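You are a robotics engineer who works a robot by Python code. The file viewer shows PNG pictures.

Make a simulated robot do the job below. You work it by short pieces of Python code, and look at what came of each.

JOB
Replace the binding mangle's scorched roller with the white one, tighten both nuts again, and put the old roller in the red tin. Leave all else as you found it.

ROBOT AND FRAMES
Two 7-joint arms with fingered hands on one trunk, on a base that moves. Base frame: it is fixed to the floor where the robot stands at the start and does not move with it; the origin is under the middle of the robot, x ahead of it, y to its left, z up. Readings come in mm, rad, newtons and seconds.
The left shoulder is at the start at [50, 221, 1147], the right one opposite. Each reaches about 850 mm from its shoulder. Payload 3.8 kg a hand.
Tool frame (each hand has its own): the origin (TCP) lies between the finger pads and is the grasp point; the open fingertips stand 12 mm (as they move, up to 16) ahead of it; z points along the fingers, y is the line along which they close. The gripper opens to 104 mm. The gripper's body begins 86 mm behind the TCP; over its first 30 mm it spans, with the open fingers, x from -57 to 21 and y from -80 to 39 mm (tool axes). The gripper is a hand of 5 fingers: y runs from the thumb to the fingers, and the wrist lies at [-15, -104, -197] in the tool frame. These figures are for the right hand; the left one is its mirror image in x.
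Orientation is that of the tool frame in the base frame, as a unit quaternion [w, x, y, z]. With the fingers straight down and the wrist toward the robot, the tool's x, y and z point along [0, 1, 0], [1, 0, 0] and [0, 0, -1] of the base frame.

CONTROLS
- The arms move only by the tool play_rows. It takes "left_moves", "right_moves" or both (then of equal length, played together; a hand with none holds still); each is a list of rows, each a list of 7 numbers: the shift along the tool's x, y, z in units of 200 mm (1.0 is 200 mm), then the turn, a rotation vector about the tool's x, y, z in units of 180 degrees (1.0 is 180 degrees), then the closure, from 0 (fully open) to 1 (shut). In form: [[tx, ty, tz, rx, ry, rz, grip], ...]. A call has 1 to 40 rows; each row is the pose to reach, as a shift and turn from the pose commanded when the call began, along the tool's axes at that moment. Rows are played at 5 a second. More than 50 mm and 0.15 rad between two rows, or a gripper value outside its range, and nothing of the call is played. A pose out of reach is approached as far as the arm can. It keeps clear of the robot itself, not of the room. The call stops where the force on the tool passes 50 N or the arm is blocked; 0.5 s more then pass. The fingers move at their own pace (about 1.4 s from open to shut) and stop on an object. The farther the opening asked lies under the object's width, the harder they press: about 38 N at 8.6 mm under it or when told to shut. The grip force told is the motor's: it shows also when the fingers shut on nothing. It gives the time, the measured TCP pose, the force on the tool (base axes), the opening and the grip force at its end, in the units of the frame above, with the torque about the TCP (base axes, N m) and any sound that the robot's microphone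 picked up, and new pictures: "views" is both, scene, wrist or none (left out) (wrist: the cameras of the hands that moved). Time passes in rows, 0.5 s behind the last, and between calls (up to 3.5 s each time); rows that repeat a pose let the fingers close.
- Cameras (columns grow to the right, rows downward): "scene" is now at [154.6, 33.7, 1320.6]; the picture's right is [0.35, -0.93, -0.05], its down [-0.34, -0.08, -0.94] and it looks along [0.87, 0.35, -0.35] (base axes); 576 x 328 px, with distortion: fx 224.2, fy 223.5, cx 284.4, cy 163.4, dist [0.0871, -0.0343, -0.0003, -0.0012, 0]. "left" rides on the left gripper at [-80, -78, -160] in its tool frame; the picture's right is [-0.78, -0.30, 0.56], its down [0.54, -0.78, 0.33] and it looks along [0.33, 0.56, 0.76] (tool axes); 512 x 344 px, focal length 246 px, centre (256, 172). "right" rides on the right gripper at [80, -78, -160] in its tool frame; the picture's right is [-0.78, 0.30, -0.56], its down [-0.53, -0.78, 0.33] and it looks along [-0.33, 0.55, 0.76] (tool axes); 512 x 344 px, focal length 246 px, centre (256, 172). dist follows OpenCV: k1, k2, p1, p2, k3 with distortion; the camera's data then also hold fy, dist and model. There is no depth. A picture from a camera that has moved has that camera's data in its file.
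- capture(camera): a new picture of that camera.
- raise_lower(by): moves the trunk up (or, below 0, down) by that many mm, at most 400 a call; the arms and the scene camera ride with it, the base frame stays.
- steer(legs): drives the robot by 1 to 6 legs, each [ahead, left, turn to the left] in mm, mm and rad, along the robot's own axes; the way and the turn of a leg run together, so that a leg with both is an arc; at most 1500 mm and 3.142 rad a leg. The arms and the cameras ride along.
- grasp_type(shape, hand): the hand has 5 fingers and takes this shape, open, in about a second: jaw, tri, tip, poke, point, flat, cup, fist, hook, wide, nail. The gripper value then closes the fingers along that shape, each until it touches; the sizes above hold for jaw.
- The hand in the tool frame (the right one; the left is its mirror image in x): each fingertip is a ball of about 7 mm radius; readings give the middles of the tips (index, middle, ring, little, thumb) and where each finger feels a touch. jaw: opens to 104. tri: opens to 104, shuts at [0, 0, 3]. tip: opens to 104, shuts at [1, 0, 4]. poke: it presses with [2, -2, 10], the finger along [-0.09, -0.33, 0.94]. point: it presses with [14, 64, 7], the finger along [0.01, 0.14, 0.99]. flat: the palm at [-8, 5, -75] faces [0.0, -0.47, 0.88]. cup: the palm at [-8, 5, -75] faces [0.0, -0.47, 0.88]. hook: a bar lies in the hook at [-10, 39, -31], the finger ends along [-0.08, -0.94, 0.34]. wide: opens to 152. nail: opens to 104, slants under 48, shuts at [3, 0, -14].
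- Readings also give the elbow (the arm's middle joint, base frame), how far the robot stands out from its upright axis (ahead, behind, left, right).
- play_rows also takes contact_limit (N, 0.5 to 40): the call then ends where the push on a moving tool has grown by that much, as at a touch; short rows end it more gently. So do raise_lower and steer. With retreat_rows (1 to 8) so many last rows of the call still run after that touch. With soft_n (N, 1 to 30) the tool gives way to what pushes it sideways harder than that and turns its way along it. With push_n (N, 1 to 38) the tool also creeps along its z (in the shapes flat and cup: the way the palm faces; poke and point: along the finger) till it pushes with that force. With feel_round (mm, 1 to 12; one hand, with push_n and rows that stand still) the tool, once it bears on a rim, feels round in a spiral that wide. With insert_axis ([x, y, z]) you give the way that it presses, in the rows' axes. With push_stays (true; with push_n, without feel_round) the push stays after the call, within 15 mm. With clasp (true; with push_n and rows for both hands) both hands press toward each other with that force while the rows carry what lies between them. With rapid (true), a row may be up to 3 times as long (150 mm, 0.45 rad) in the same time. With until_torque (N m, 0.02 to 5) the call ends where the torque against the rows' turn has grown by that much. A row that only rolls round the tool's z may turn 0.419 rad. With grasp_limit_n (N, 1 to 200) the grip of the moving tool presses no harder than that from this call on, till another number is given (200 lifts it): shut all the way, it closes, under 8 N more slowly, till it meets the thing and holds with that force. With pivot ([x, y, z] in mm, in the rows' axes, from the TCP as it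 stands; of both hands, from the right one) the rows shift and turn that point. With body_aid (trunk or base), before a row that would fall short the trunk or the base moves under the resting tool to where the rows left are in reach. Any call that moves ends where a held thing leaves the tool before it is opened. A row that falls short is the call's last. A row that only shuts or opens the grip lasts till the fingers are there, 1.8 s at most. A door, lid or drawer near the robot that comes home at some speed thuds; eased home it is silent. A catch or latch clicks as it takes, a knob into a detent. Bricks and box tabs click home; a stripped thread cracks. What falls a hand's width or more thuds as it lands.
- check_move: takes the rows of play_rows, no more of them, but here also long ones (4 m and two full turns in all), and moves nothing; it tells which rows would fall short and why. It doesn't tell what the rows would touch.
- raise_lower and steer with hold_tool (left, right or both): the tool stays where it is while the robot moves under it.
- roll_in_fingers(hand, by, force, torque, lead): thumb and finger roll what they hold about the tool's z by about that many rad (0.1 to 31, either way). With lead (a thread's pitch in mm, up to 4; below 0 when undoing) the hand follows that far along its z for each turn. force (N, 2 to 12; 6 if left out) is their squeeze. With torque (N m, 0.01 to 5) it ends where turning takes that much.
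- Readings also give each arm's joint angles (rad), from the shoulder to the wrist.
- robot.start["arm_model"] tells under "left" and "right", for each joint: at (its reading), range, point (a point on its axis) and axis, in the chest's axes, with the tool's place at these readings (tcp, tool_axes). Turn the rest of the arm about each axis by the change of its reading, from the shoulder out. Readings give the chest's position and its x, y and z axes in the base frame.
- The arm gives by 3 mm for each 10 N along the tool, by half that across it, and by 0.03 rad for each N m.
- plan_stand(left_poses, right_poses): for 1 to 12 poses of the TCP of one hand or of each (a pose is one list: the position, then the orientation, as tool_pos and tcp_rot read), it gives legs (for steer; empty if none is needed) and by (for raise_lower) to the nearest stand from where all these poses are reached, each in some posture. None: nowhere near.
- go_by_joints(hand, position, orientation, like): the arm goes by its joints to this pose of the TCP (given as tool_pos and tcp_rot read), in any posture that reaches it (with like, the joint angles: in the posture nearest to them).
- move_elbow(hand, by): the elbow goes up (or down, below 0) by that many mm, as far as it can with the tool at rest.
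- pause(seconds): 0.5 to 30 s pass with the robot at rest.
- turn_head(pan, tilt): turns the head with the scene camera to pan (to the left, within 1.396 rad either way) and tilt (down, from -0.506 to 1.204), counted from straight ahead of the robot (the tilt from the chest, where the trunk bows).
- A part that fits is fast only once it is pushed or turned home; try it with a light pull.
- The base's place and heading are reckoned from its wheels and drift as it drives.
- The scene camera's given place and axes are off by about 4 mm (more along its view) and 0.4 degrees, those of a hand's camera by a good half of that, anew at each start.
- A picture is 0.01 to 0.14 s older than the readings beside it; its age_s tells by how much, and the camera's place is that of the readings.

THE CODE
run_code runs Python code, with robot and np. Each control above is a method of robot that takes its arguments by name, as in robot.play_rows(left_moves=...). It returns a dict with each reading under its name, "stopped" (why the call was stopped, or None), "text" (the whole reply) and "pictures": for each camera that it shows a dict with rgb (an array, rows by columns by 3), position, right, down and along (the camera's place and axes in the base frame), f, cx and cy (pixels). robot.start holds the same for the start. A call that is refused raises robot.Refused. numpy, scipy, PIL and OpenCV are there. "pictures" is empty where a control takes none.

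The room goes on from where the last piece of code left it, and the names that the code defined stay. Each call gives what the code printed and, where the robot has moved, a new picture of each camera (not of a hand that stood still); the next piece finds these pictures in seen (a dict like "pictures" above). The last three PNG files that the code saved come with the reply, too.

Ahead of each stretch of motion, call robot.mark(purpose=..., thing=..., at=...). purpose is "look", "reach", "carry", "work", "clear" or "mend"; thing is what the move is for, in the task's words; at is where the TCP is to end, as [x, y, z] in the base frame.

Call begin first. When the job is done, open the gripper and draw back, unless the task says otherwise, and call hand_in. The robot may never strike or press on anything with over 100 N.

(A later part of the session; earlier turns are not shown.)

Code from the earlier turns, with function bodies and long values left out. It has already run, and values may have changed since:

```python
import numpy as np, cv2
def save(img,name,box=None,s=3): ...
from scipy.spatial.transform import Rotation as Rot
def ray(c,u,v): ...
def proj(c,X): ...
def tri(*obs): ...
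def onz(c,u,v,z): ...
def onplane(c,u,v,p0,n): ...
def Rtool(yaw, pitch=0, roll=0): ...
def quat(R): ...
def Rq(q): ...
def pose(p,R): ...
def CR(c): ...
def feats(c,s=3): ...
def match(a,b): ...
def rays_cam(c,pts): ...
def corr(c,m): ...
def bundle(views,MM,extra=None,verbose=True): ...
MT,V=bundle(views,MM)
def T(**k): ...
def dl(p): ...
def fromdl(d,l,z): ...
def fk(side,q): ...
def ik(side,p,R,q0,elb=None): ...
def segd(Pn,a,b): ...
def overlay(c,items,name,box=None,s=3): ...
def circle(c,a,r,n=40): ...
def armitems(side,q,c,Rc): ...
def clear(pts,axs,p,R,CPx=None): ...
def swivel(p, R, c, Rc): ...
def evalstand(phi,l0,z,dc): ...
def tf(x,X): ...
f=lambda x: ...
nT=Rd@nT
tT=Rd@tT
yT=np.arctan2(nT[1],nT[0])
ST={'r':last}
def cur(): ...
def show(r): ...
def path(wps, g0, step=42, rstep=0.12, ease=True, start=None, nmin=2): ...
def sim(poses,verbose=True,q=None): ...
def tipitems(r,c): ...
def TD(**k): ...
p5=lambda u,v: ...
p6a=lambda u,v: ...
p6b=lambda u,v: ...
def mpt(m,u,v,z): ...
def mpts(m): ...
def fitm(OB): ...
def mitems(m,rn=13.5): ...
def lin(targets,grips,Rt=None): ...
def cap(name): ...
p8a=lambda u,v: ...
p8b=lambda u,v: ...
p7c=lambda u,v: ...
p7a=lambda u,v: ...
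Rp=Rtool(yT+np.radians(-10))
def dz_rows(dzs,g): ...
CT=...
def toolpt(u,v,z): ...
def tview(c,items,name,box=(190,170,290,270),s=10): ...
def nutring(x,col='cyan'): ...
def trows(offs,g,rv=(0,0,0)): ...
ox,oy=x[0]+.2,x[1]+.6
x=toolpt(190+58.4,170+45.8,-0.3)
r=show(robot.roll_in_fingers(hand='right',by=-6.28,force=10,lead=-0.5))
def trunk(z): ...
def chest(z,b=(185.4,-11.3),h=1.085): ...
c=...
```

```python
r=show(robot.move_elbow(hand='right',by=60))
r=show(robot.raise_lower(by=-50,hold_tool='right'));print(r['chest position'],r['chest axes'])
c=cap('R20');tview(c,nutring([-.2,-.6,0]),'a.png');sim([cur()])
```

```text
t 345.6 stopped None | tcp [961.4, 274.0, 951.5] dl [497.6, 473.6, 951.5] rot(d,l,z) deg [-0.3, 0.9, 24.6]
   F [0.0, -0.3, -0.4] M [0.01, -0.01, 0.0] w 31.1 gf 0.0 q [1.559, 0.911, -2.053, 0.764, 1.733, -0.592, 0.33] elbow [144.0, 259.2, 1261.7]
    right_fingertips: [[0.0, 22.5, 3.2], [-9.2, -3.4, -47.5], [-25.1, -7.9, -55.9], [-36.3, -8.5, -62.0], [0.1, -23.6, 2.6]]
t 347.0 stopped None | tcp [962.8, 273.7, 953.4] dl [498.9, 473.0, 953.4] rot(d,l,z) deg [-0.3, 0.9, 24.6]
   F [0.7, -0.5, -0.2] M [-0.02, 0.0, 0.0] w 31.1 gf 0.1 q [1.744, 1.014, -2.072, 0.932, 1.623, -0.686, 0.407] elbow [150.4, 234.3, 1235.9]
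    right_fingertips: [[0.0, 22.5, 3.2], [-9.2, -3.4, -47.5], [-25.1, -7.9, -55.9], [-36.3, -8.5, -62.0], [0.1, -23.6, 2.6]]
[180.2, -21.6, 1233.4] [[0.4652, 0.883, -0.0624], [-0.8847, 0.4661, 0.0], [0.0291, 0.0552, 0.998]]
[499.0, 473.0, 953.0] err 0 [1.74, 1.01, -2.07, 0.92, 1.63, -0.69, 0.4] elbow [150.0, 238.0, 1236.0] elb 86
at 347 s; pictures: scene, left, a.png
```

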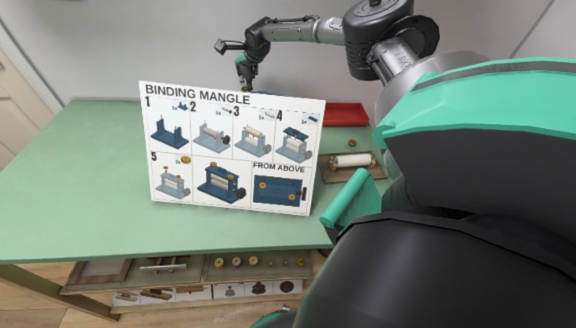

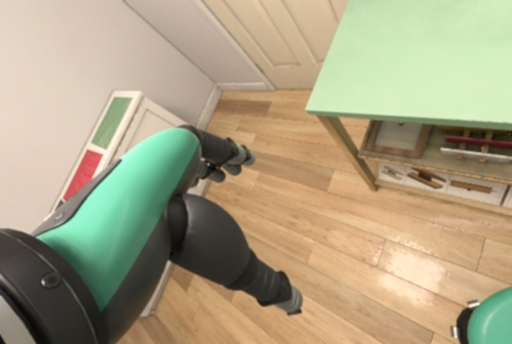

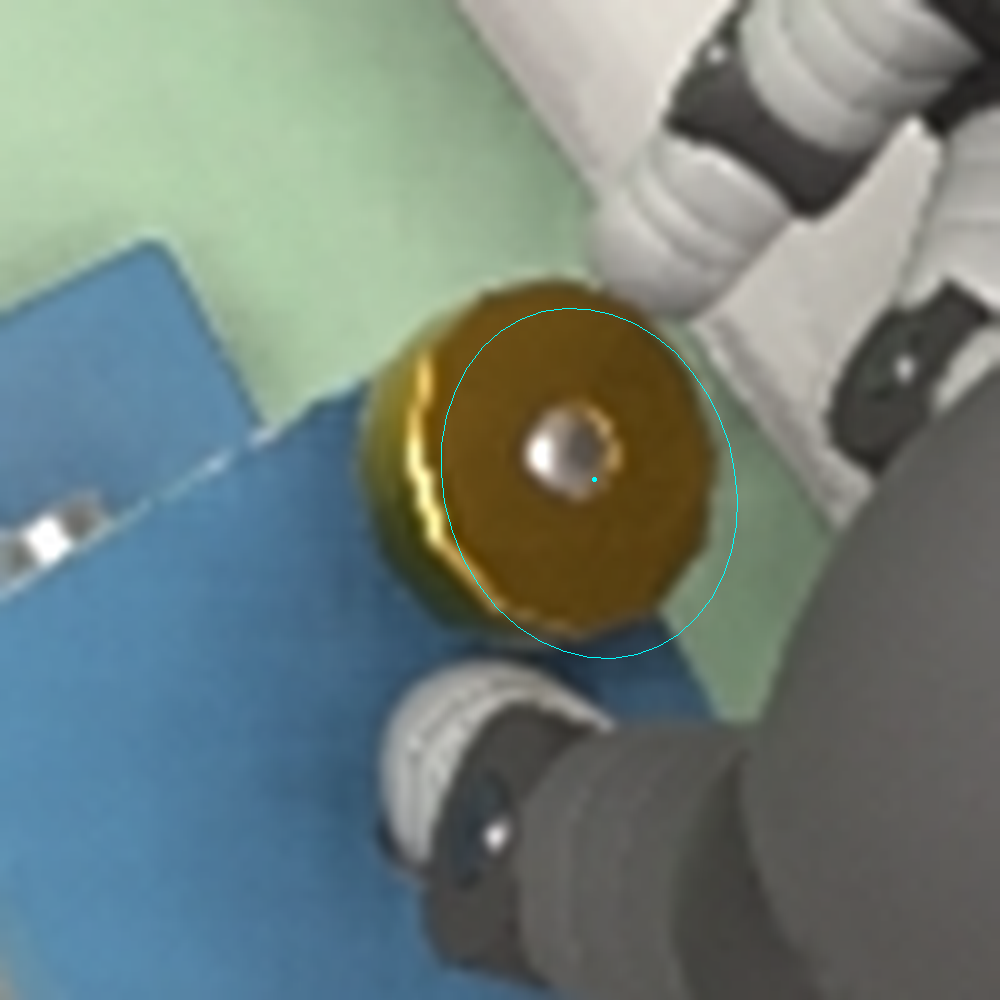

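```python
x=toolpt(190+56.6,170+45.7,1.5);print(x)
r=show(robot.play_rows(right_moves=trows([(x[0]+.2,x[1]+.6,2.3)],.67)))
r=show(robot.roll_in_fingers(hand='right',by=-31,force=8,lead=-1.0))
c=cap('R21');tview(c,nutring([-.2,-.6,0]),'a.png');sim([cur()])
```

```text
[2.  0.5 1.5]
t 347.8 stopped None | tcp [961.5, 277.0, 950.0] dl [498.4, 476.5, 950.0] rot(d,l,z) deg [-0.3, 0.9, 24.6]
   F [-0.2, 0.4, 0.8] M [-0.01, 0.03, 0.04] w 33.8 gf 0.0 q [1.731, 1.0, -2.068, 0.916, 1.63, -0.682, 0.403] elbow [152.8, 241.2, 1233.7]
    right_fingertips: [[0.6, 23.9, 4.0], [-9.2, -3.4, -47.5], [-25.1, -7.9, -55.9], [-36.3, -8.5, -62.0], [-0.3, -24.6, 3.1]]
    right_touch: [-, -, -, -, [2.4, -27.5, 12.3]]
    right joints allow a turn about the tool's z of: [1.047, -0.524]
t 417.8 stopped None | tcp [959.4, 278.0, 950.0] dl [496.7, 478.0, 950.0] rot(d,l,z) deg [-0.3, 0.2, 34.4]
   F [0.2, -0.1, -0.3] M [0.01, 0.03, -0.02] w 30.6 gf 0.0 q [1.372, 1.044, -1.396, 0.892, 1.433, -0.81, 0.106] elbow [145.9, 225.5, 1190.7]
    right_mean force: [0.23, -0.08, -0.08]
    right_fingertips: [[0.7, 24.1, 4.6], [-9.2, -3.4, -47.5], [-25.4, -7.0, -55.2], [-36.8, -7.4, -62.9], [0.2, -23.8, 3.5]]
    fingers rolled: -5.411
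    strokes: 7
[497.0, 478.0, 950.0] err 0 [1.37, 1.04, -1.4, 0.89, 1.44, -0.81, 0.1] elbow [147.0, 228.0, 1191.0] elb 54
at 418 s; pictures: scene, right, a.png
```

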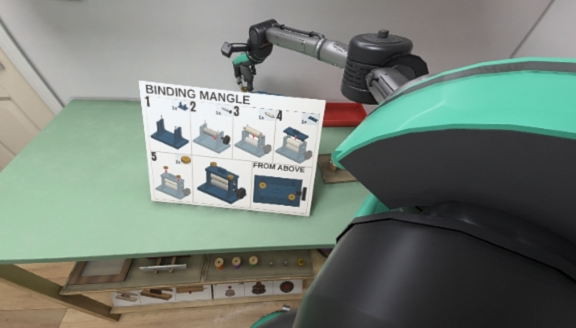

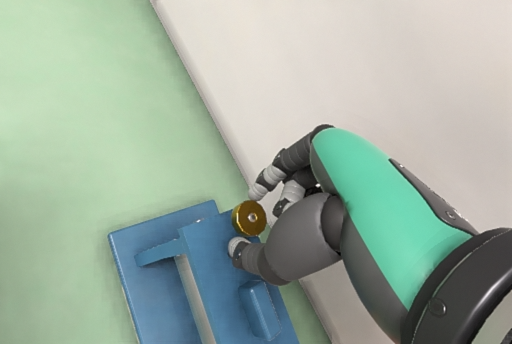

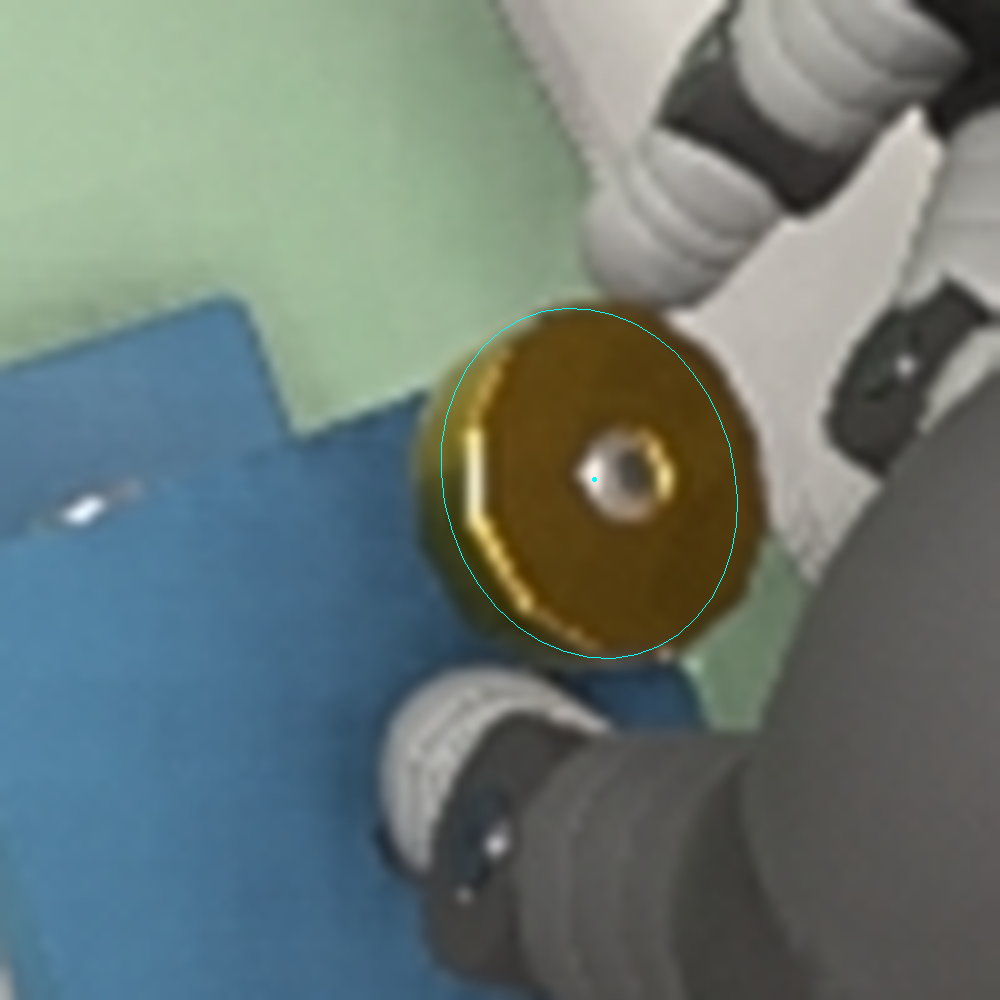

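```python
r=show(robot.move_elbow(hand='right',by=45))
c=cap('R22')
def yawnow():
    p,R=cur();return np.degrees(np.arctan2(R[:,1]@tT,R[:,1]@nT))
def findnut(c,z,x0=(0,0)):
    # fit the nut's top rim (in the tool frame, at tool z) to the yellow blob's outline
    im=cv2.resize(c['rgb'].astype(np.uint8),None,fx=4,fy=4,interpolation=cv2.INTER_CUBIC).astype(float)
    y=(im[...,0]+im[...,1]*.6-1.6*im[...,2])/(im.sum(2)+60)
    mask=np.clip((y-.08)/.2,0,1)*(im[...,0]>im[...,1])
    def sc(x):
        a=circle([x[0],x[1],z],[0,0,1],13.4,36)[:-1];b=a+[0,0,8.5];uv=proj(CT,np.r_[a,b])*4-.5
        hull=cv2.convexHull((uv*16).astype(np.int32));m=np.zeros(mask.shape,np.uint8);cv2.fillConvexPoly(m,hull,255,cv2.LINE_AA,4)
        u0,v0=uv.min(0).astype(int)-2;u1,v1=uv.max(0).astype(int)+3
        return -(m[v0:v1,u0:u1]/255*(mask[v0:v1,u0:u1]-.4)).sum()
    best=min(((sc((x0[0]+i,x0[1]+j)),x0[0]+i,x0[1]+j) for i in np.arange(-6,6.1,1) for j in np.arange(-6,6.1,1)))
    best=min(((sc((best[1]+i,best[2]+j)),best[1]+i,best[2]+j) for i in np.arange(-1,1.1,.2) for j in np.arange(-1,1.1,.2)))
    return np.array([best[1],best[2],z]).round(2)
x=findnut(c,-2.5);print(x,yawnow(),'R20 test',findnut(V['R20'],1.5))
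tview(c,nutring(x),'a.png')
```

```text
t 419.2 stopped None | tcp [959.6, 277.6, 950.1] dl [496.7, 477.6, 950.1] rot(d,l,z) deg [-0.2, 0.1, 34.4]
   F [0.1, 0.7, 0.3] M [-0.03, 0.01, 0.02] w 30.6 gf 0.0 q [1.71, 1.011, -2.051, 0.883, 1.813, -0.644, 0.089] elbow [151.4, 235.0, 1233.7]
    right_fingertips: [[0.7, 24.1, 4.6], [-9.2, -3.4, -47.5], [-25.4, -7.0, -55.2], [-36.8, -7.4, -62.9], [0.2, -23.8, 3.5]]
[-1.4  0.8 -2.5] 34.35449801385007 R20 test [1.4 1.6 1.5]
at 419 s; pictures: scene, a.png
```

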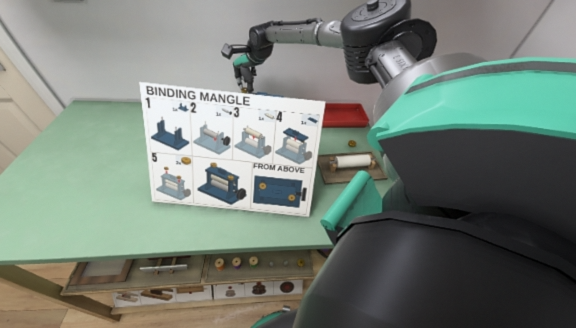

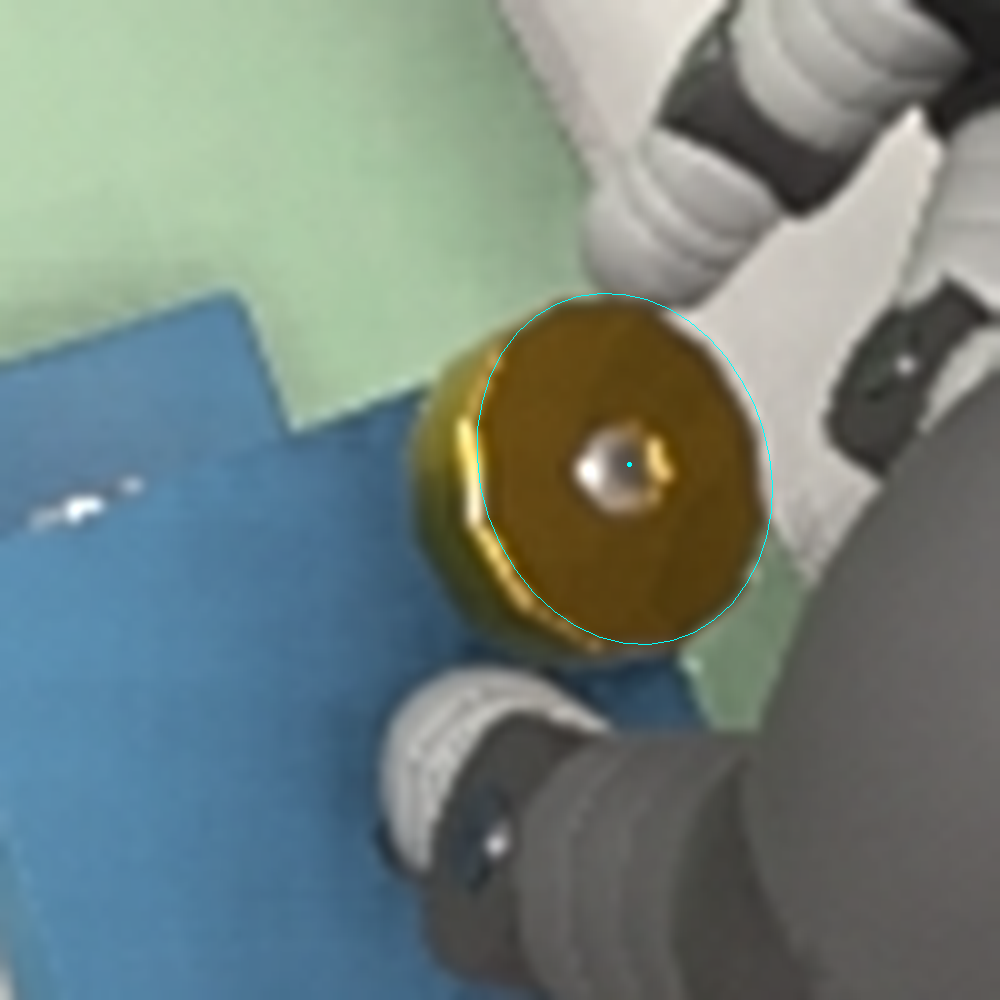

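```python
def nutoff(c,z): 
    x=findnut(c,z);return np.array([x[0]+.6+.2,x[1]-1.05+.6])
def row(x,y,z,a,g): return [float(x/200),float(y/200),float(z/200),0.,0.,float(a/np.pi),float(g)]
def ease(n):
    v=np.ones(n);v[0]=.6;v[-1]=.5;return np.cumsum(v)/v.sum()
def strokes(y_from,y_to,n,ox=0,oy=0,oz=0,pitch=2.0,gopen=.62,hold=False,back=True):
    # yaw in degrees (anticlockwise from above is +); the tool's z points down
    y0=yawnow();A=lambda y:-np.radians(y-y0);rows=[];z=oz;ycur=y0
    for k in range(n):
        if back or k:
            m=max(2,int(np.ceil(abs(np.radians(y_from-ycur))/.3+.9)))
            rows+=[row(ox,oy,z,A(ycur+(y_from-ycur)*e),gopen) for e in ease(m)];ycur=y_from
        rows+=[row(ox,oy,z,A(ycur),1)]
        m=int(np.ceil(abs(np.radians(y_to-ycur))/.24+.9));dz=-pitch*(y_to-ycur)/360
        rows+=[row(ox,oy,z+dz*e,A(ycur+(y_to-ycur)*e),1) for e in ease(m)];z+=dz;ycur=y_to
        if not(hold and k==n-1): rows+=[row(ox,oy,z,A(ycur),gopen)]
    return rows
o=nutoff(c,-2.5);print(o)
rows=strokes(-28,52,1,o[0],o[1],-0.8,hold=True);print(len(rows),robot.check_move(right_moves=rows)['text'])
r=show(robot.play_rows(right_moves=rows,grasp_limit_n=8,views='wrist'))
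V['R23']=c=corr(r['pictures']['right'],MT['R']);x=findnut(c,-2);print(x)
tview(c,nutring([-.2,-.6,-2]),'a.png');sim([cur()])
```

```text
[-0.6   0.35]
13 every row is in reach
right fingertips at the last pose, as now bent (base frame): [[971.0, 299.0, 947.0], [967.0, 270.0, 1000.0], [981.0, 261.0, 1008.0], [992.0, 255.0, 1015.0], [951.0, 255.0, 950.0]]
t 423.9 stopped None | tcp [961.1, 277.0, 952.8] dl [498.1, 476.6, 952.8] rot(d,l,z) deg [-0.0, -0.2, 52.0]
   F [0.1, 1.5, 0.2] M [0.05, -0.02, -0.02] w 19.2 gf 8.5 q [1.494, 0.972, -1.649, 0.667, 1.991, -0.805, -0.536] elbow [149.2, 250.1, 1208.5]
    right_fingertips: [[1.0, 16.0, 4.6], [-7.6, -3.9, -57.8], [-24.9, -4.1, -66.0], [-37.2, -5.3, -70.8], [0.8, -20.1, 2.2]]
    right_touch: [[1.1, 11.9, 4.3], -, -, -, [1.1, -13.5, 3.5]]
    right joints allow a turn about the tool's z of: [1.571, -0.175]
[-1.8  0.4 -2. ]
[498.0, 477.0, 953.0] err 0 [1.49, 0.97, -1.64, 0.66, 2.0, -0.81, -0.55] elbow [149.0, 251.0, 1205.0] elb 56
at 424 s; pictures: scene, right, a.png
```

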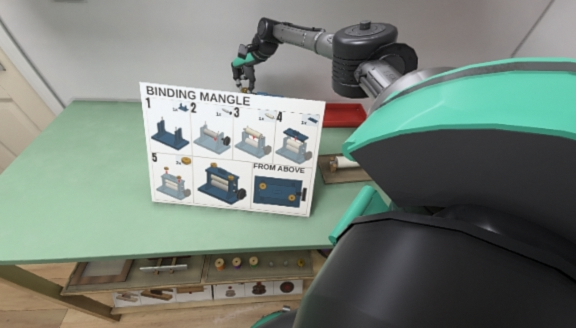

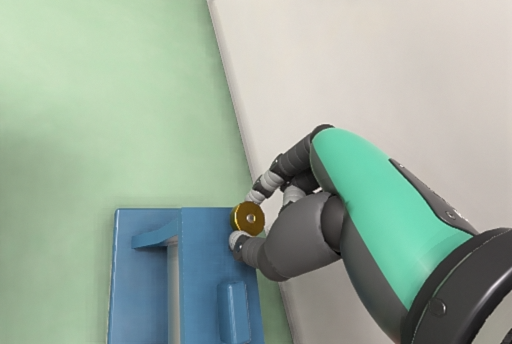

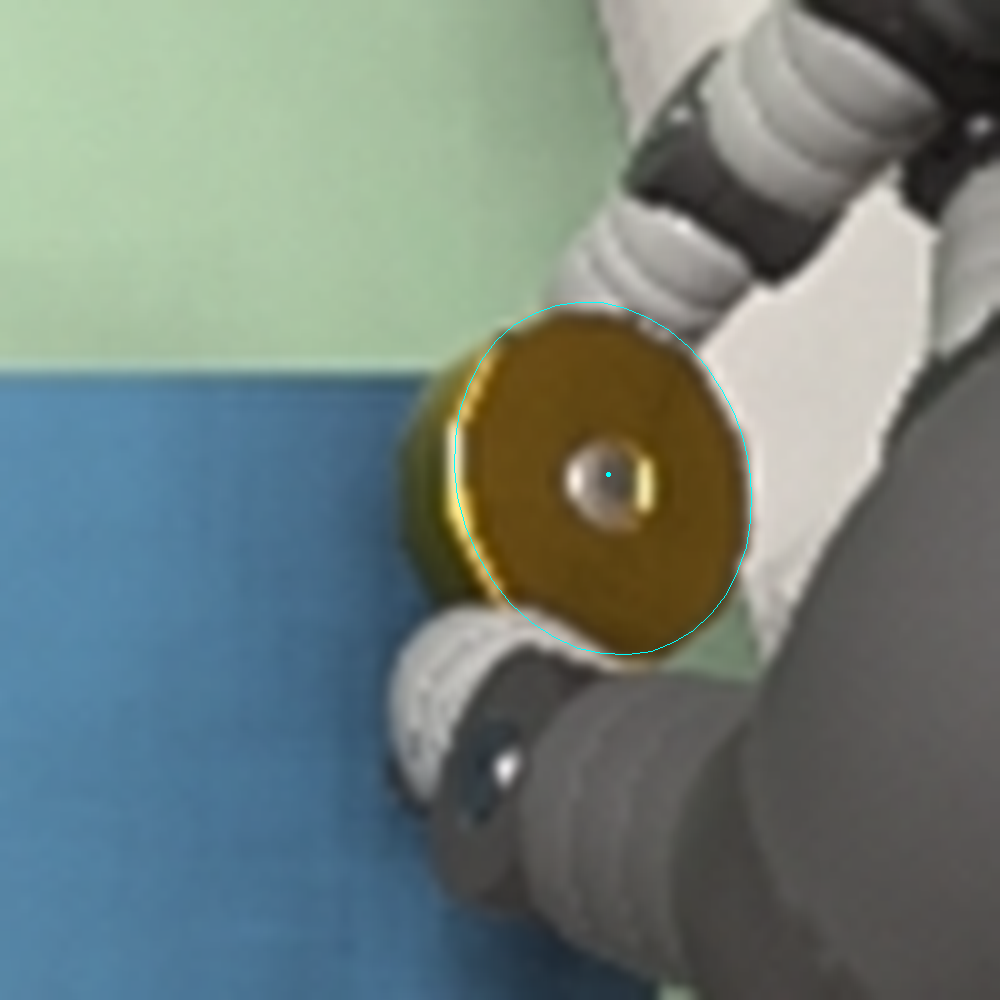

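```python
def room():
    r=ST['r'];c=np.array(r['chest position']);Rc=np.array(r['chest axes']).T
    t,Rt,pts,axs=fk('right',r['right_joint angles']);p,R=cur()
    cl=clear(pts@Rc.T+c,axs@Rc.T,p,R);k=min(cl,key=cl.get);return k,round(cl[k])
def brief(r):
    ST['r']=r;p,R=cur();print('t',r['time'],r['stopped'],dl(p).tolist(),'yaw %.0f'%yawnow(),'F',r['right_wrist_force'],'M',r['right_moment'],'w',r['right_gripper_width'],'gf',r['right_gripper_force'],'elb z',r['right_elbow'][2],room(),r.get('right_touch'),[l for l in r['text'].split('\n') if 'sound' in l or 'heard' in l]);return r
totL=11.0
for k in range(2):
    rows=[row(0,0,0,0,.62)]+strokes(-28,52,2,hold=True)
    r=brief(robot.play_rows(right_moves=rows,views='wrist'));totL+=2*np.radians(80)
    if r['stopped'] or room()[1]<38:break
V['R24']=c=corr(r['pictures']['right'],MT['R']);x=findnut(c,-2);print(x,totL)
tview(c,nutring([-.2,-.6,-2]),'a.png')
```

```text
t 434.3 None [498.1, 477.5, 953.2] yaw 52 F [1.4, 2.1, 0.8] M [0.02, -0.02, -0.02] w 19.5 gf 8.3 elb z 1205.4 ('elb', 57) [[2.0, 12.9, 4.8], None, None, None, [0.1, -15.1, 3.6]] []
t 444.8 None [497.4, 477.8, 954.3] yaw 52 F [-0.6, 2.6, -0.4] M [0.03, 0.01, -0.02] w 19.3 gf 7.9 elb z 1210.2 ('elb', 58) [[0.6, 12.0, 4.1], None, None, None, [0.0, -13.9, 3.3]] []
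[-2. -0. -2.] 16.585053606381855
at 445 s; pictures: scene, a.png
```

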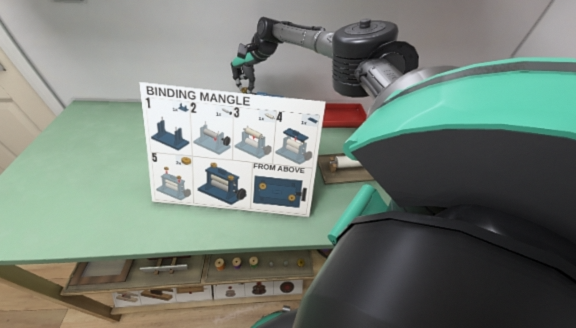

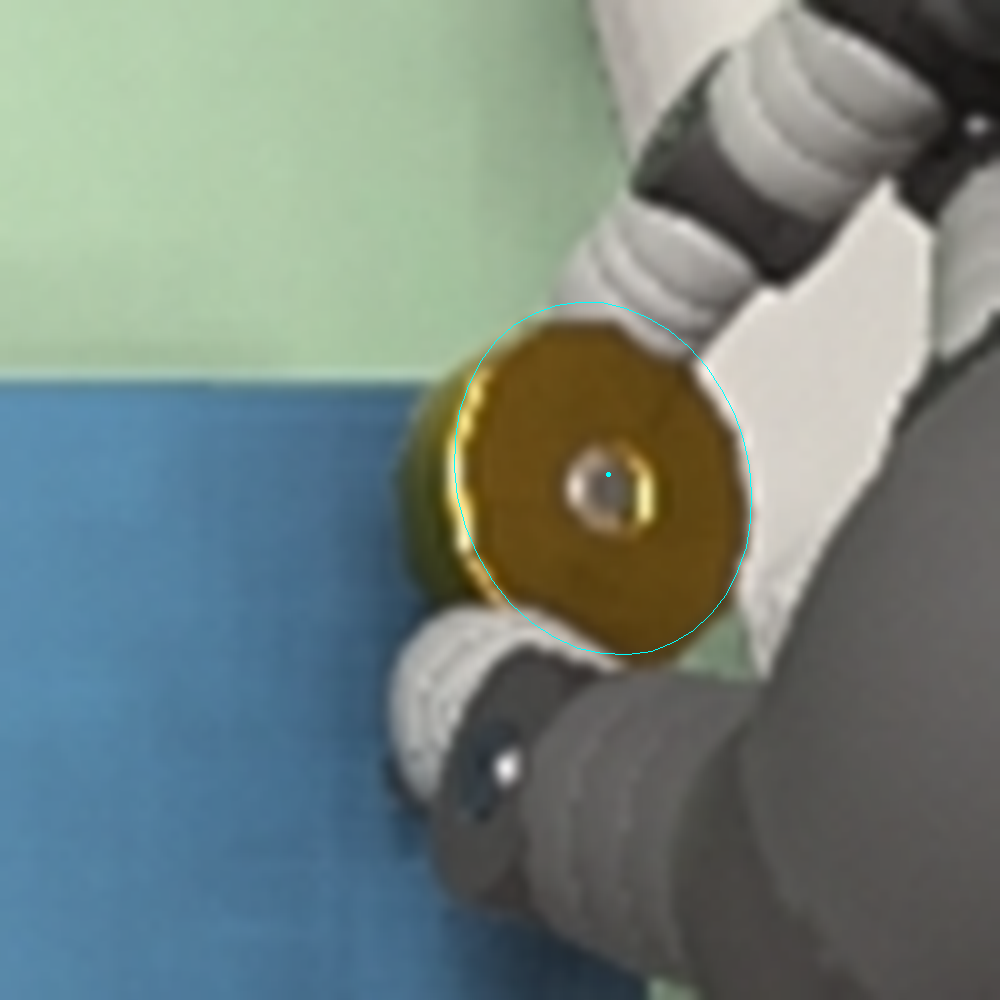

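```python
for k in range(3):
    rows=[row(0,0,0,0,.62)]+strokes(-28,52,2,ox=-.5 if k==0 else 0,oy=-.6 if k==0 else 0,pitch=1.6,hold=True)
    r=brief(robot.play_rows(right_moves=rows,views='wrist'));totL+=2*np.radians(80)
    if r['stopped'] or room()[1]<38 or r['right_gripper_width']<12:break
V['R25']=c=corr(r['pictures']['right'],MT['R']);x=findnut(c,-2);print(x,totL)
tview(c,nutring([-.2,-.6,-2]),'a.png')
```

```text
t 455.4 None [497.8, 475.0, 954.2] yaw 52 F [-1.2, -0.9, -0.3] M [-0.02, -0.01, -0.05] w 24.0 gf 8.4 elb z 1209.7 ('elb', 59) [[-0.3, 13.6, 2.8], None, None, None, [1.9, -12.6, 3.9]] []
t 467.2 None [496.9, 475.6, 955.3] yaw 52 F [-0.9, 1.4, -1.0] M [-0.02, 0.02, -0.03] w 21.9 gf 5.5 elb z 1205.7 ('elb', 56) [[1.4, 13.3, 4.1], None, None, None, [-0.7, -13.3, 3.5]] []
t 478.1 None [498.0, 477.0, 957.0] yaw 52 F [0.7, 2.7, -0.7] M [0.0, -0.05, -0.05] w 19.6 gf 8.4 elb z 1205.8 ('elb', 58) [[1.1, 11.5, 4.4], None, None, None, [0.1, -14.2, 2.8]] []
[ 0.6 -0.8 -2. ] 24.962634015954638
at 478 s; pictures: scene, right, a.png
```

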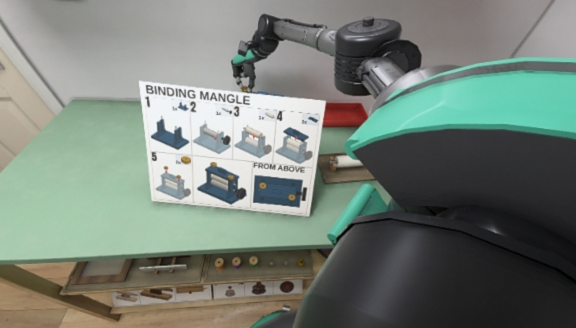

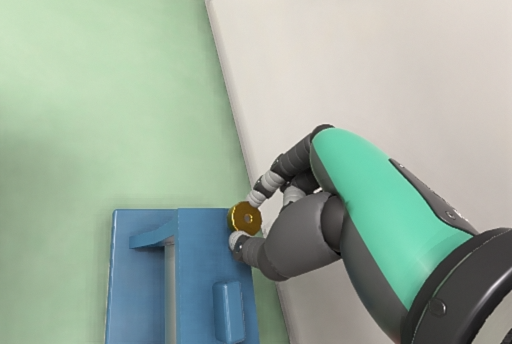

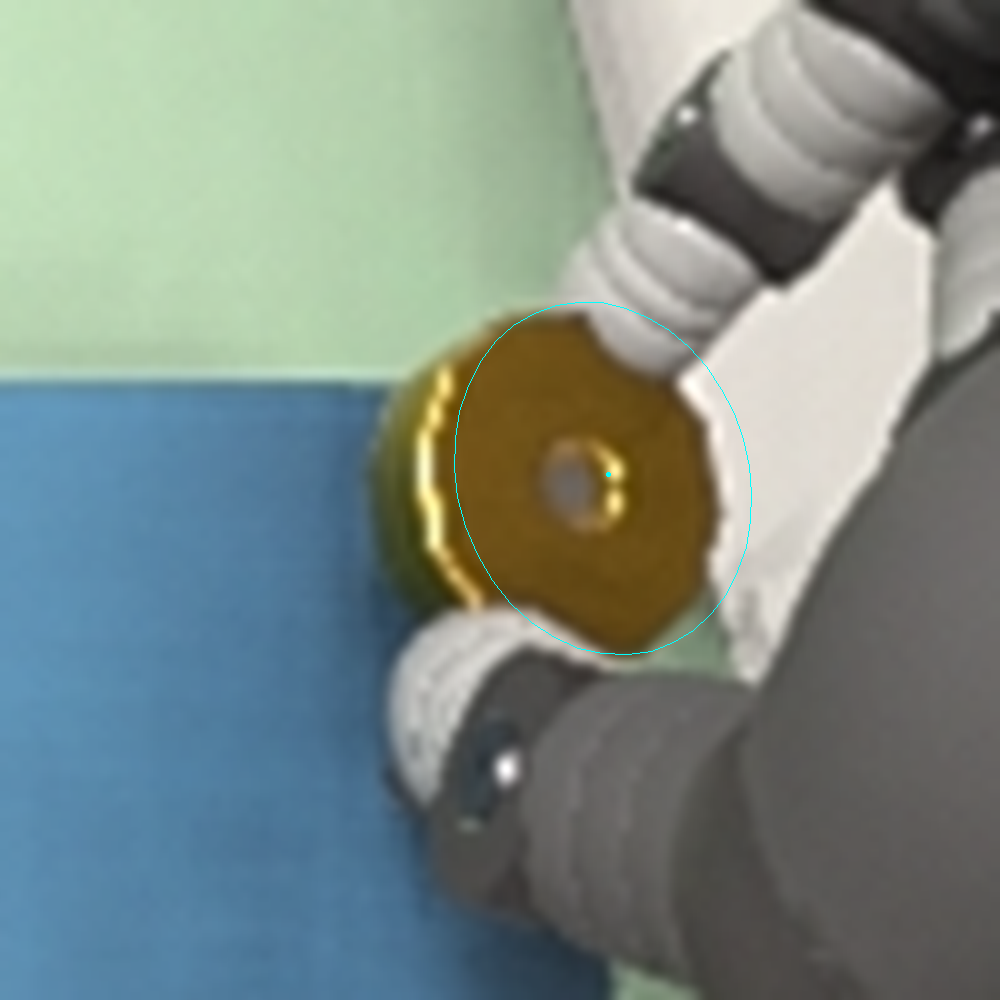

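```python
for k in range(2):
    rows=[row(0,0,0,0,.56)]+strokes(-28,52,2,ox=.3 if k==0 else 0,oy=-.6 if k==0 else 0,oz=2 if k==0 else 0,pitch=1.6,hold=True,gopen=.56)
    r=brief(robot.play_rows(right_moves=rows,grasp_limit_n=10,views='wrist'));totL+=2*np.radians(80)
    if r['stopped'] or room()[1]<38 or r['right_gripper_width']<12:break
V['R26']=c=corr(r['pictures']['right'],MT['R']);x=findnut(c,-2);print(x,totL)
tview(c,nutring([-.2,-.6,-2]),'a.png')
```

```text
Traceback (most recent call last):
  File "code54", line 4, in <module>
    r=brief(robot.play_rows(right_moves=rows,grasp_limit_n=10,views='wrist'));totL+=2*np.radians(80)
            ~~~~~~~~~~~~~~~^^^^^^^^^^^^^^^^^^^^^^^^^^^^^^^^^^^^^^^^^^^^^^^^^
Refused: row 2 steps farther than a row can; nothing moved
at 478 s; pictures: scene
```

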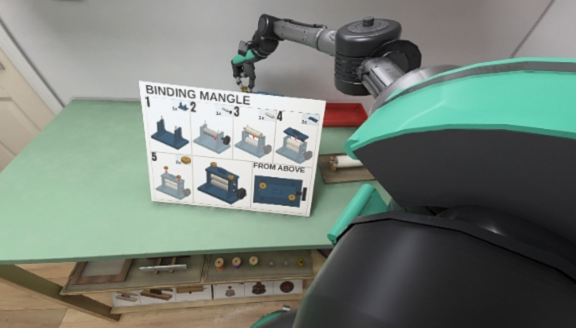

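```python
def strokes(y_from,y_to,n,ox=0,oy=0,oz=0,pitch=2.0,gopen=.56,hold=False,back=True,y0=None):
    y0=yawnow() if y0 is None else y0
    A=lambda y:-np.radians(y-y0);rows=[];z=oz;ycur=y0
    for k in range(n):
        if back or k:
            m=max(2,int(np.ceil(abs(np.radians(y_from-ycur))/.3+.9)))
            if k==0:m=max(m,int(np.ceil(np.linalg.norm([ox,oy,oz])/.8)))
            for i,e in enumerate(ease(m)):
                f=(i+1)/m if k==0 else 1
                rows.append(row(ox*f,oy*f,z*f,A(ycur+(y_from-ycur)*e),gopen))
            ycur=y_from
        rows+=[row(ox,oy,z,A(ycur),1)]
        m=int(np.ceil(abs(np.radians(y_to-ycur))/.24+.9));dz=-pitch*(y_to-ycur)/360
        rows+=[row(ox,oy,z+dz*e,A(ycur+(y_to-ycur)*e),1) for e in ease(m)];z+=dz;ycur=y_to
        if not(hold and k==n-1): rows+=[row(ox,oy,z,A(ycur),gopen)]
    return rows
for k in range(2):
    rows=[row(0,0,0,0,.56)]+strokes(-28,52,2,ox=.3 if k==0 else 0,oy=-.6 if k==0 else 0,oz=2 if k==0 else 0,pitch=1.6,hold=True,gopen=.56)
    r=brief(robot.play_rows(right_moves=rows,grasp_limit_n=10,views='wrist'));totL+=2*np.radians(80)
    if r['stopped'] or room()[1]<38 or r['right_gripper_width']<12:break
V['R26']=c=corr(r['pictures']['right'],MT['R']);x=findnut(c,-2);print(x,totL)
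tview(c,nutring([-.2,-.6,-2]),'a.png')
```

```text
t 489.2 None [498.2, 476.0, 954.8] yaw 52 F [1.4, 2.1, 0.8] M [0.04, -0.03, -0.01] w 22.3 gf 10.3 elb z 1208.2 ('elb', 56) [[-1.0, 12.9, 3.6], None, None, None, [0.7, -14.6, 3.8]] []
t 500.5 None [498.3, 476.3, 956.7] yaw 52 F [2.4, 2.9, -0.2] M [0.05, -0.02, 0.01] w 20.1 gf 10.7 elb z 1209.9 ('elb', 58) [[2.0, 13.3, 5.4], None, None, None, [0.3, -14.2, 3.1]] []
[ 0.8  0.2 -2. ] 30.547687622336493
at 501 s; pictures: scene, a.png
```

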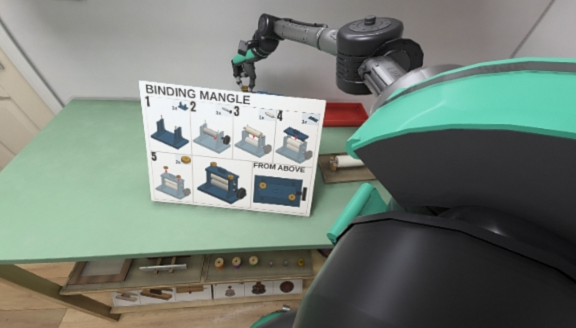

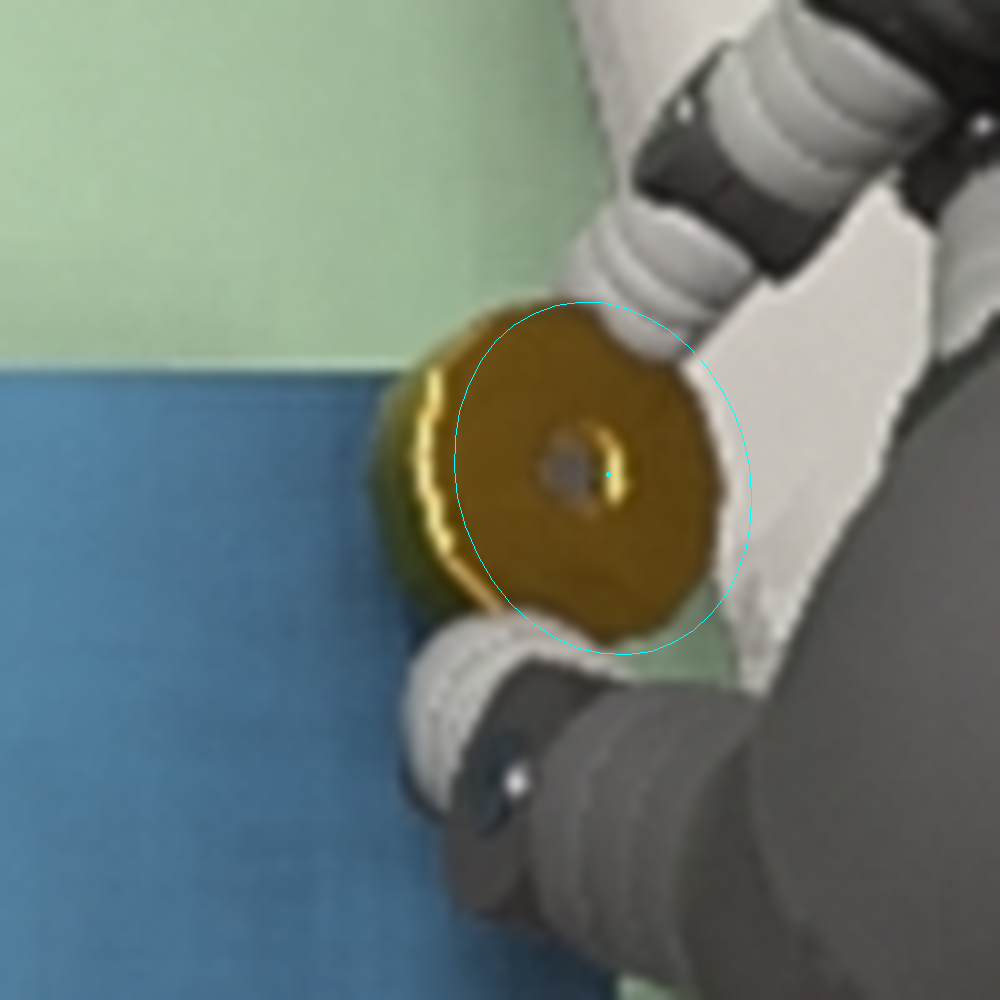

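```python
r=show(robot.play_rows(right_moves=trows([(.2,.3,-z) for z in (1,2,3,4,5,6.5,8,10,12)],1),contact_limit=4,views='wrist'))
V['R27']=c=corr(r['pictures']['right'],MT['R'])
tview(c,nutring([-.2,-.6,0]),'a.png')
```

```text
t 502.7 stopped None | tcp [962.2, 275.5, 967.3] dl [498.7, 474.9, 967.3] rot(d,l,z) deg [-0.3, 0.0, 51.8]
   F [1.2, 2.8, -2.0] M [0.03, -0.03, 0.03] w 20.8 gf 10.3 q [1.553, 0.997, -1.689, 0.707, 1.976, -0.827, -0.501] elbow [149.8, 242.5, 1217.1]
    right_fingertips: [[1.2, 17.2, 4.0], [-7.5, -1.9, -59.0], [-24.8, -5.5, -66.5], [-37.5, -6.0, -69.5], [0.7, -20.3, 3.1]]
    right_touch: [[2.1, 12.2, 5.3], -, -, -, [0.6, -15.1, 2.3]]
    right joints allow a turn about the tool's z of: [1.571, -0.175]
at 503 s; pictures: scene, right, a.png
```

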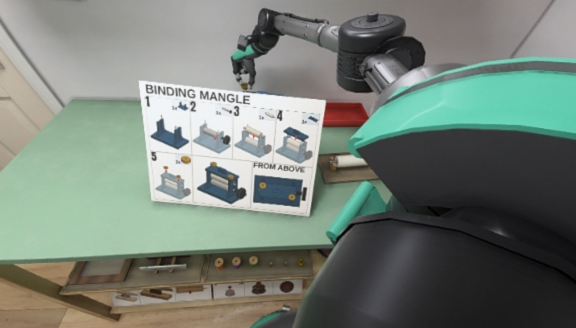

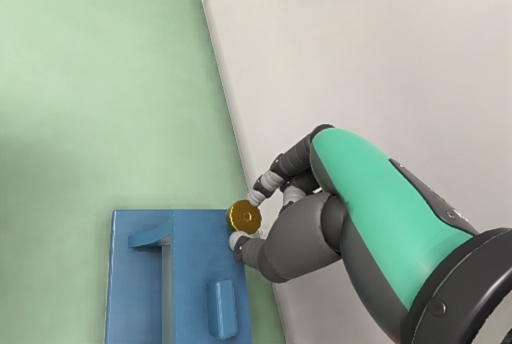

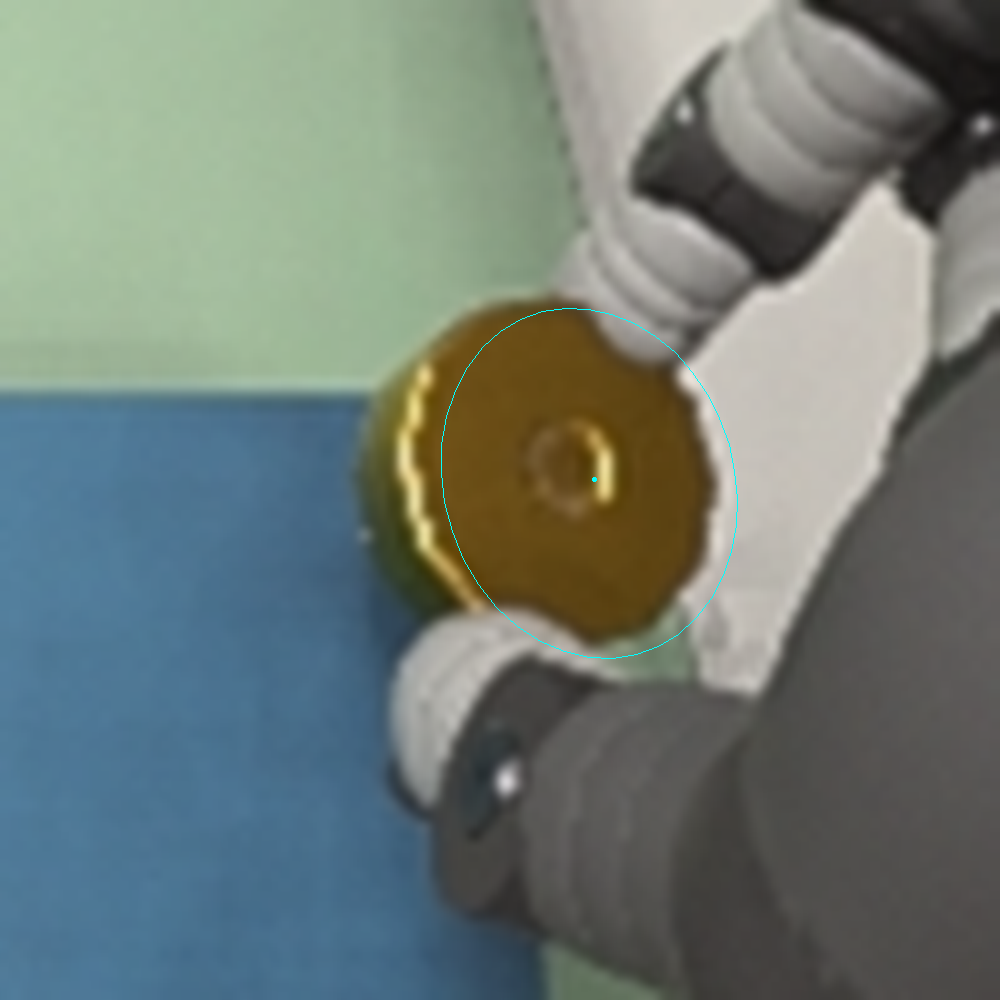

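```python
robot.mark(purpose="carry",thing="far nut, to the table beside the first",at=fromdl(355,165,835).tolist())
r=show(robot.play_rows(right_moves=trows([(0,0,-z) for z in (2,5,9,14,19)],1),contact_limit=5,views='wrist'))
V['R28']=c=corr(r['pictures']['right'],MT['R'])
tview(c,nutring([-.2,-.6,0]),'a.png',(160,170,290,270),9)
```

```text
t 504.7 stopped None | tcp [958.8, 277.3, 986.2] dl [495.9, 477.5, 986.2] rot(d,l,z) deg [-0.1, 0.2, 51.7]
   F [0.7, 0.7, -1.1] M [0.01, -0.03, -0.03] w 21.6 gf 9.8 q [1.593, 1.012, -1.689, 0.737, 1.939, -0.86, -0.464] elbow [150.8, 240.4, 1218.5]
    right_fingertips: [[1.7, 14.7, 3.7], [-7.8, -2.8, -59.1], [-25.2, -4.3, -64.8], [-37.5, -6.0, -69.5], [0.0, -20.8, 2.7]]
    right_touch: [[2.0, 10.0, 4.2], -, -, -, [1.8, -15.8, 2.7]]
    right joints allow a turn about the tool's z of: [1.571, -0.175]
at 505 s; pictures: scene, right, a.png
```

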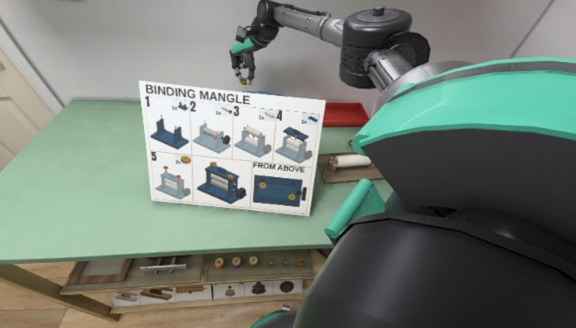

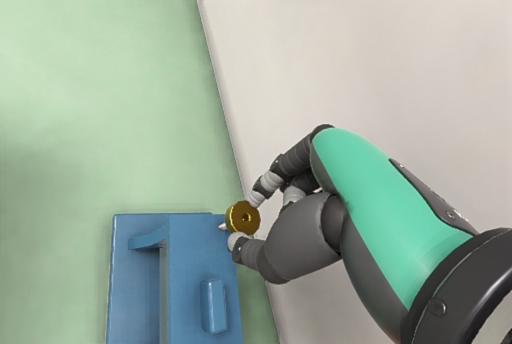

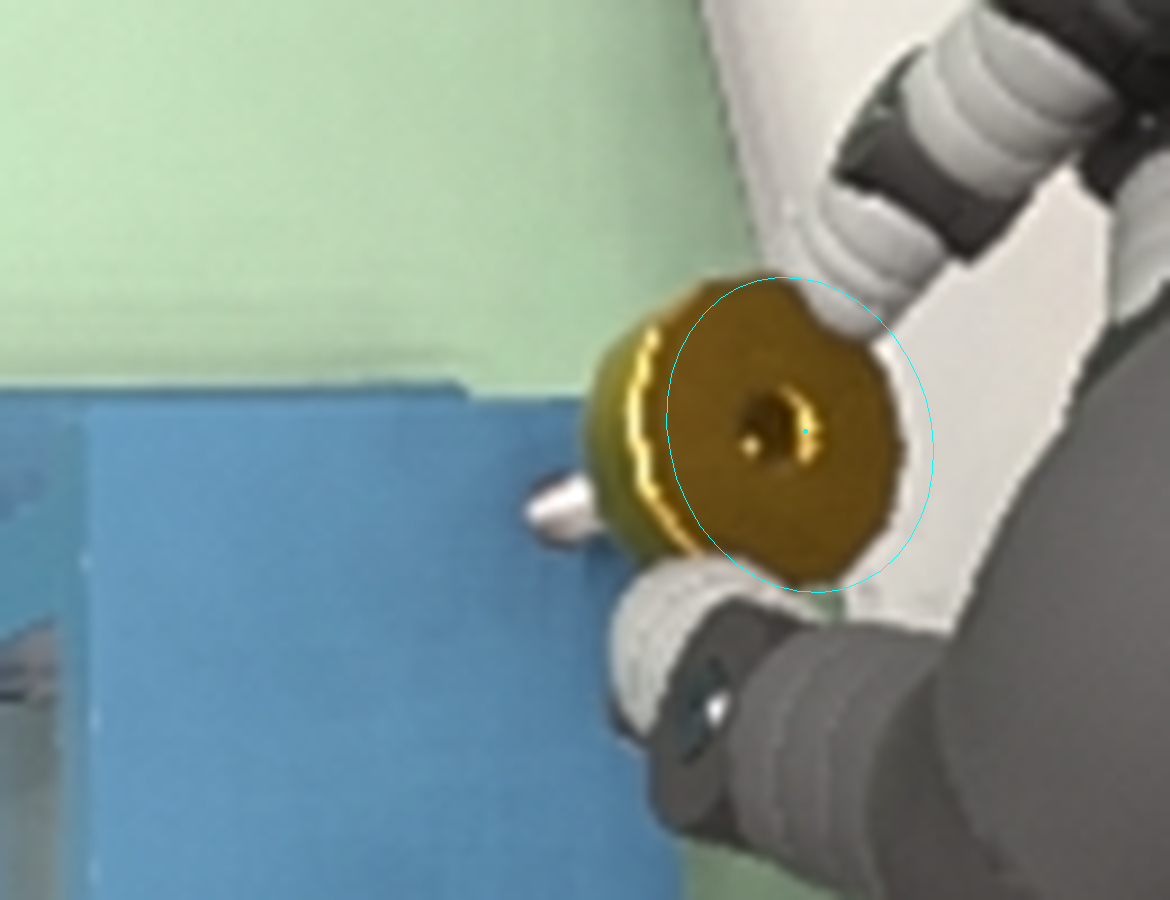

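```python
rows,poses=path([(fromdl(470,410,1005),Rtool(yT+np.radians(25)),1),(fromdl(425,280,1000),Rtool(yT+np.radians(-2)),1),(fromdl(370,172,920),Rtool(yT+np.radians(-10)),1),(fromdl(356,160,846),Rp,1)],1,step=38)
sim(poses);print(robot.check_move(right_moves=rows)['text'])
```

```text
[494.0, 473.0, 990.0] err 0 [1.62, 1.05, -1.72, 0.82, 1.88, -0.83, -0.35] elbow [150.0, 227.0, 1224.0] elb 76
[490.0, 462.0, 995.0] err 0 [1.68, 1.13, -1.78, 0.95, 1.77, -0.8, -0.14] elbow [147.0, 206.0, 1231.0] elb 92
[483.0, 446.0, 1001.0] err 0 [1.74, 1.21, -1.84, 1.09, 1.63, -0.8, 0.09] elbow [141.0, 183.0, 1237.0] fore 107
[476.0, 426.0, 1004.0] err 0 [1.79, 1.28, -1.87, 1.21, 1.48, -0.82, 0.3] elbow [134.0, 161.0, 1240.0] fore 110
[468.0, 405.0, 1005.0] err 0 [1.83, 1.36, -1.89, 1.31, 1.35, -0.86, 0.49] elbow [126.0, 141.0, 1239.0] fore 109
[459.0, 376.0, 1004.0] err 0 [1.85, 1.44, -1.9, 1.42, 1.23, -0.92, 0.67] elbow [115.0, 119.0, 1236.0] fore 107
[448.0, 343.0, 1004.0] err 0 [1.87, 1.54, -1.9, 1.52, 1.12, -0.99, 0.82] elbow [100.0, 96.0, 1231.0] fore 105
[436.0, 308.0, 1002.0] err 0 [1.88, 1.63, -1.9, 1.6, 1.05, -1.06, 0.92] elbow [84.0, 74.0, 1224.0] hous 98
[424.0, 277.0, 1000.0] err 0 [1.89, 1.72, -1.89, 1.67, 1.01, -1.1, 0.97] elbow [66.0, 55.0, 1218.0] hous 90
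[410.0, 245.0, 989.0] err 0 [1.88, 1.82, -1.89, 1.73, 0.97, -1.1, 0.99] elbow [46.0, 37.0, 1211.0] hous 75
[394.0, 212.0, 970.0] err 0 [1.86, 1.92, -1.91, 1.78, 0.93, -1.07, 1.02] elbow [23.0, 20.0, 1205.0] hous 58
[380.0, 186.0, 944.0] err 0 [1.84, 1.99, -1.95, 1.8, 0.88, -1.01, 1.05] elbow [5.0, 9.0, 1201.0] hous 51
[369.0, 171.0, 917.0] err 0 [1.82, 2.02, -2.01, 1.81, 0.84, -0.94, 1.09] elbow [-5.0, 4.0, 1200.0] hous 52
[362.0, 163.0, 885.0] err 0 [1.81, 2.02, -2.1, 1.79, 0.78, -0.86, 1.16] elbow [-6.0, 4.0, 1198.0] cam 44
[357.0, 160.0, 858.0] err 0 [1.81, 2.0, -2.19, 1.76, 0.73, -0.79, 1.23] elbow [-1.0, 7.0, 1196.0] cam 36
[356.0, 160.0, 846.0] err 0 [1.82, 1.98, -2.23, 1.74, 0.7, -0.76, 1.26] elbow [3.0, 9.0, 1196.0] cam 33
every row is in reach
right fingertips at the last pose, as now bent (base frame): [[919.0, -64.0, 843.0], [901.0, -74.0, 906.0], [902.0, -91.0, 912.0], [901.0, -103.0, 917.0], [883.0, -67.0, 844.0]]
at 505 s; pictures: scene
```

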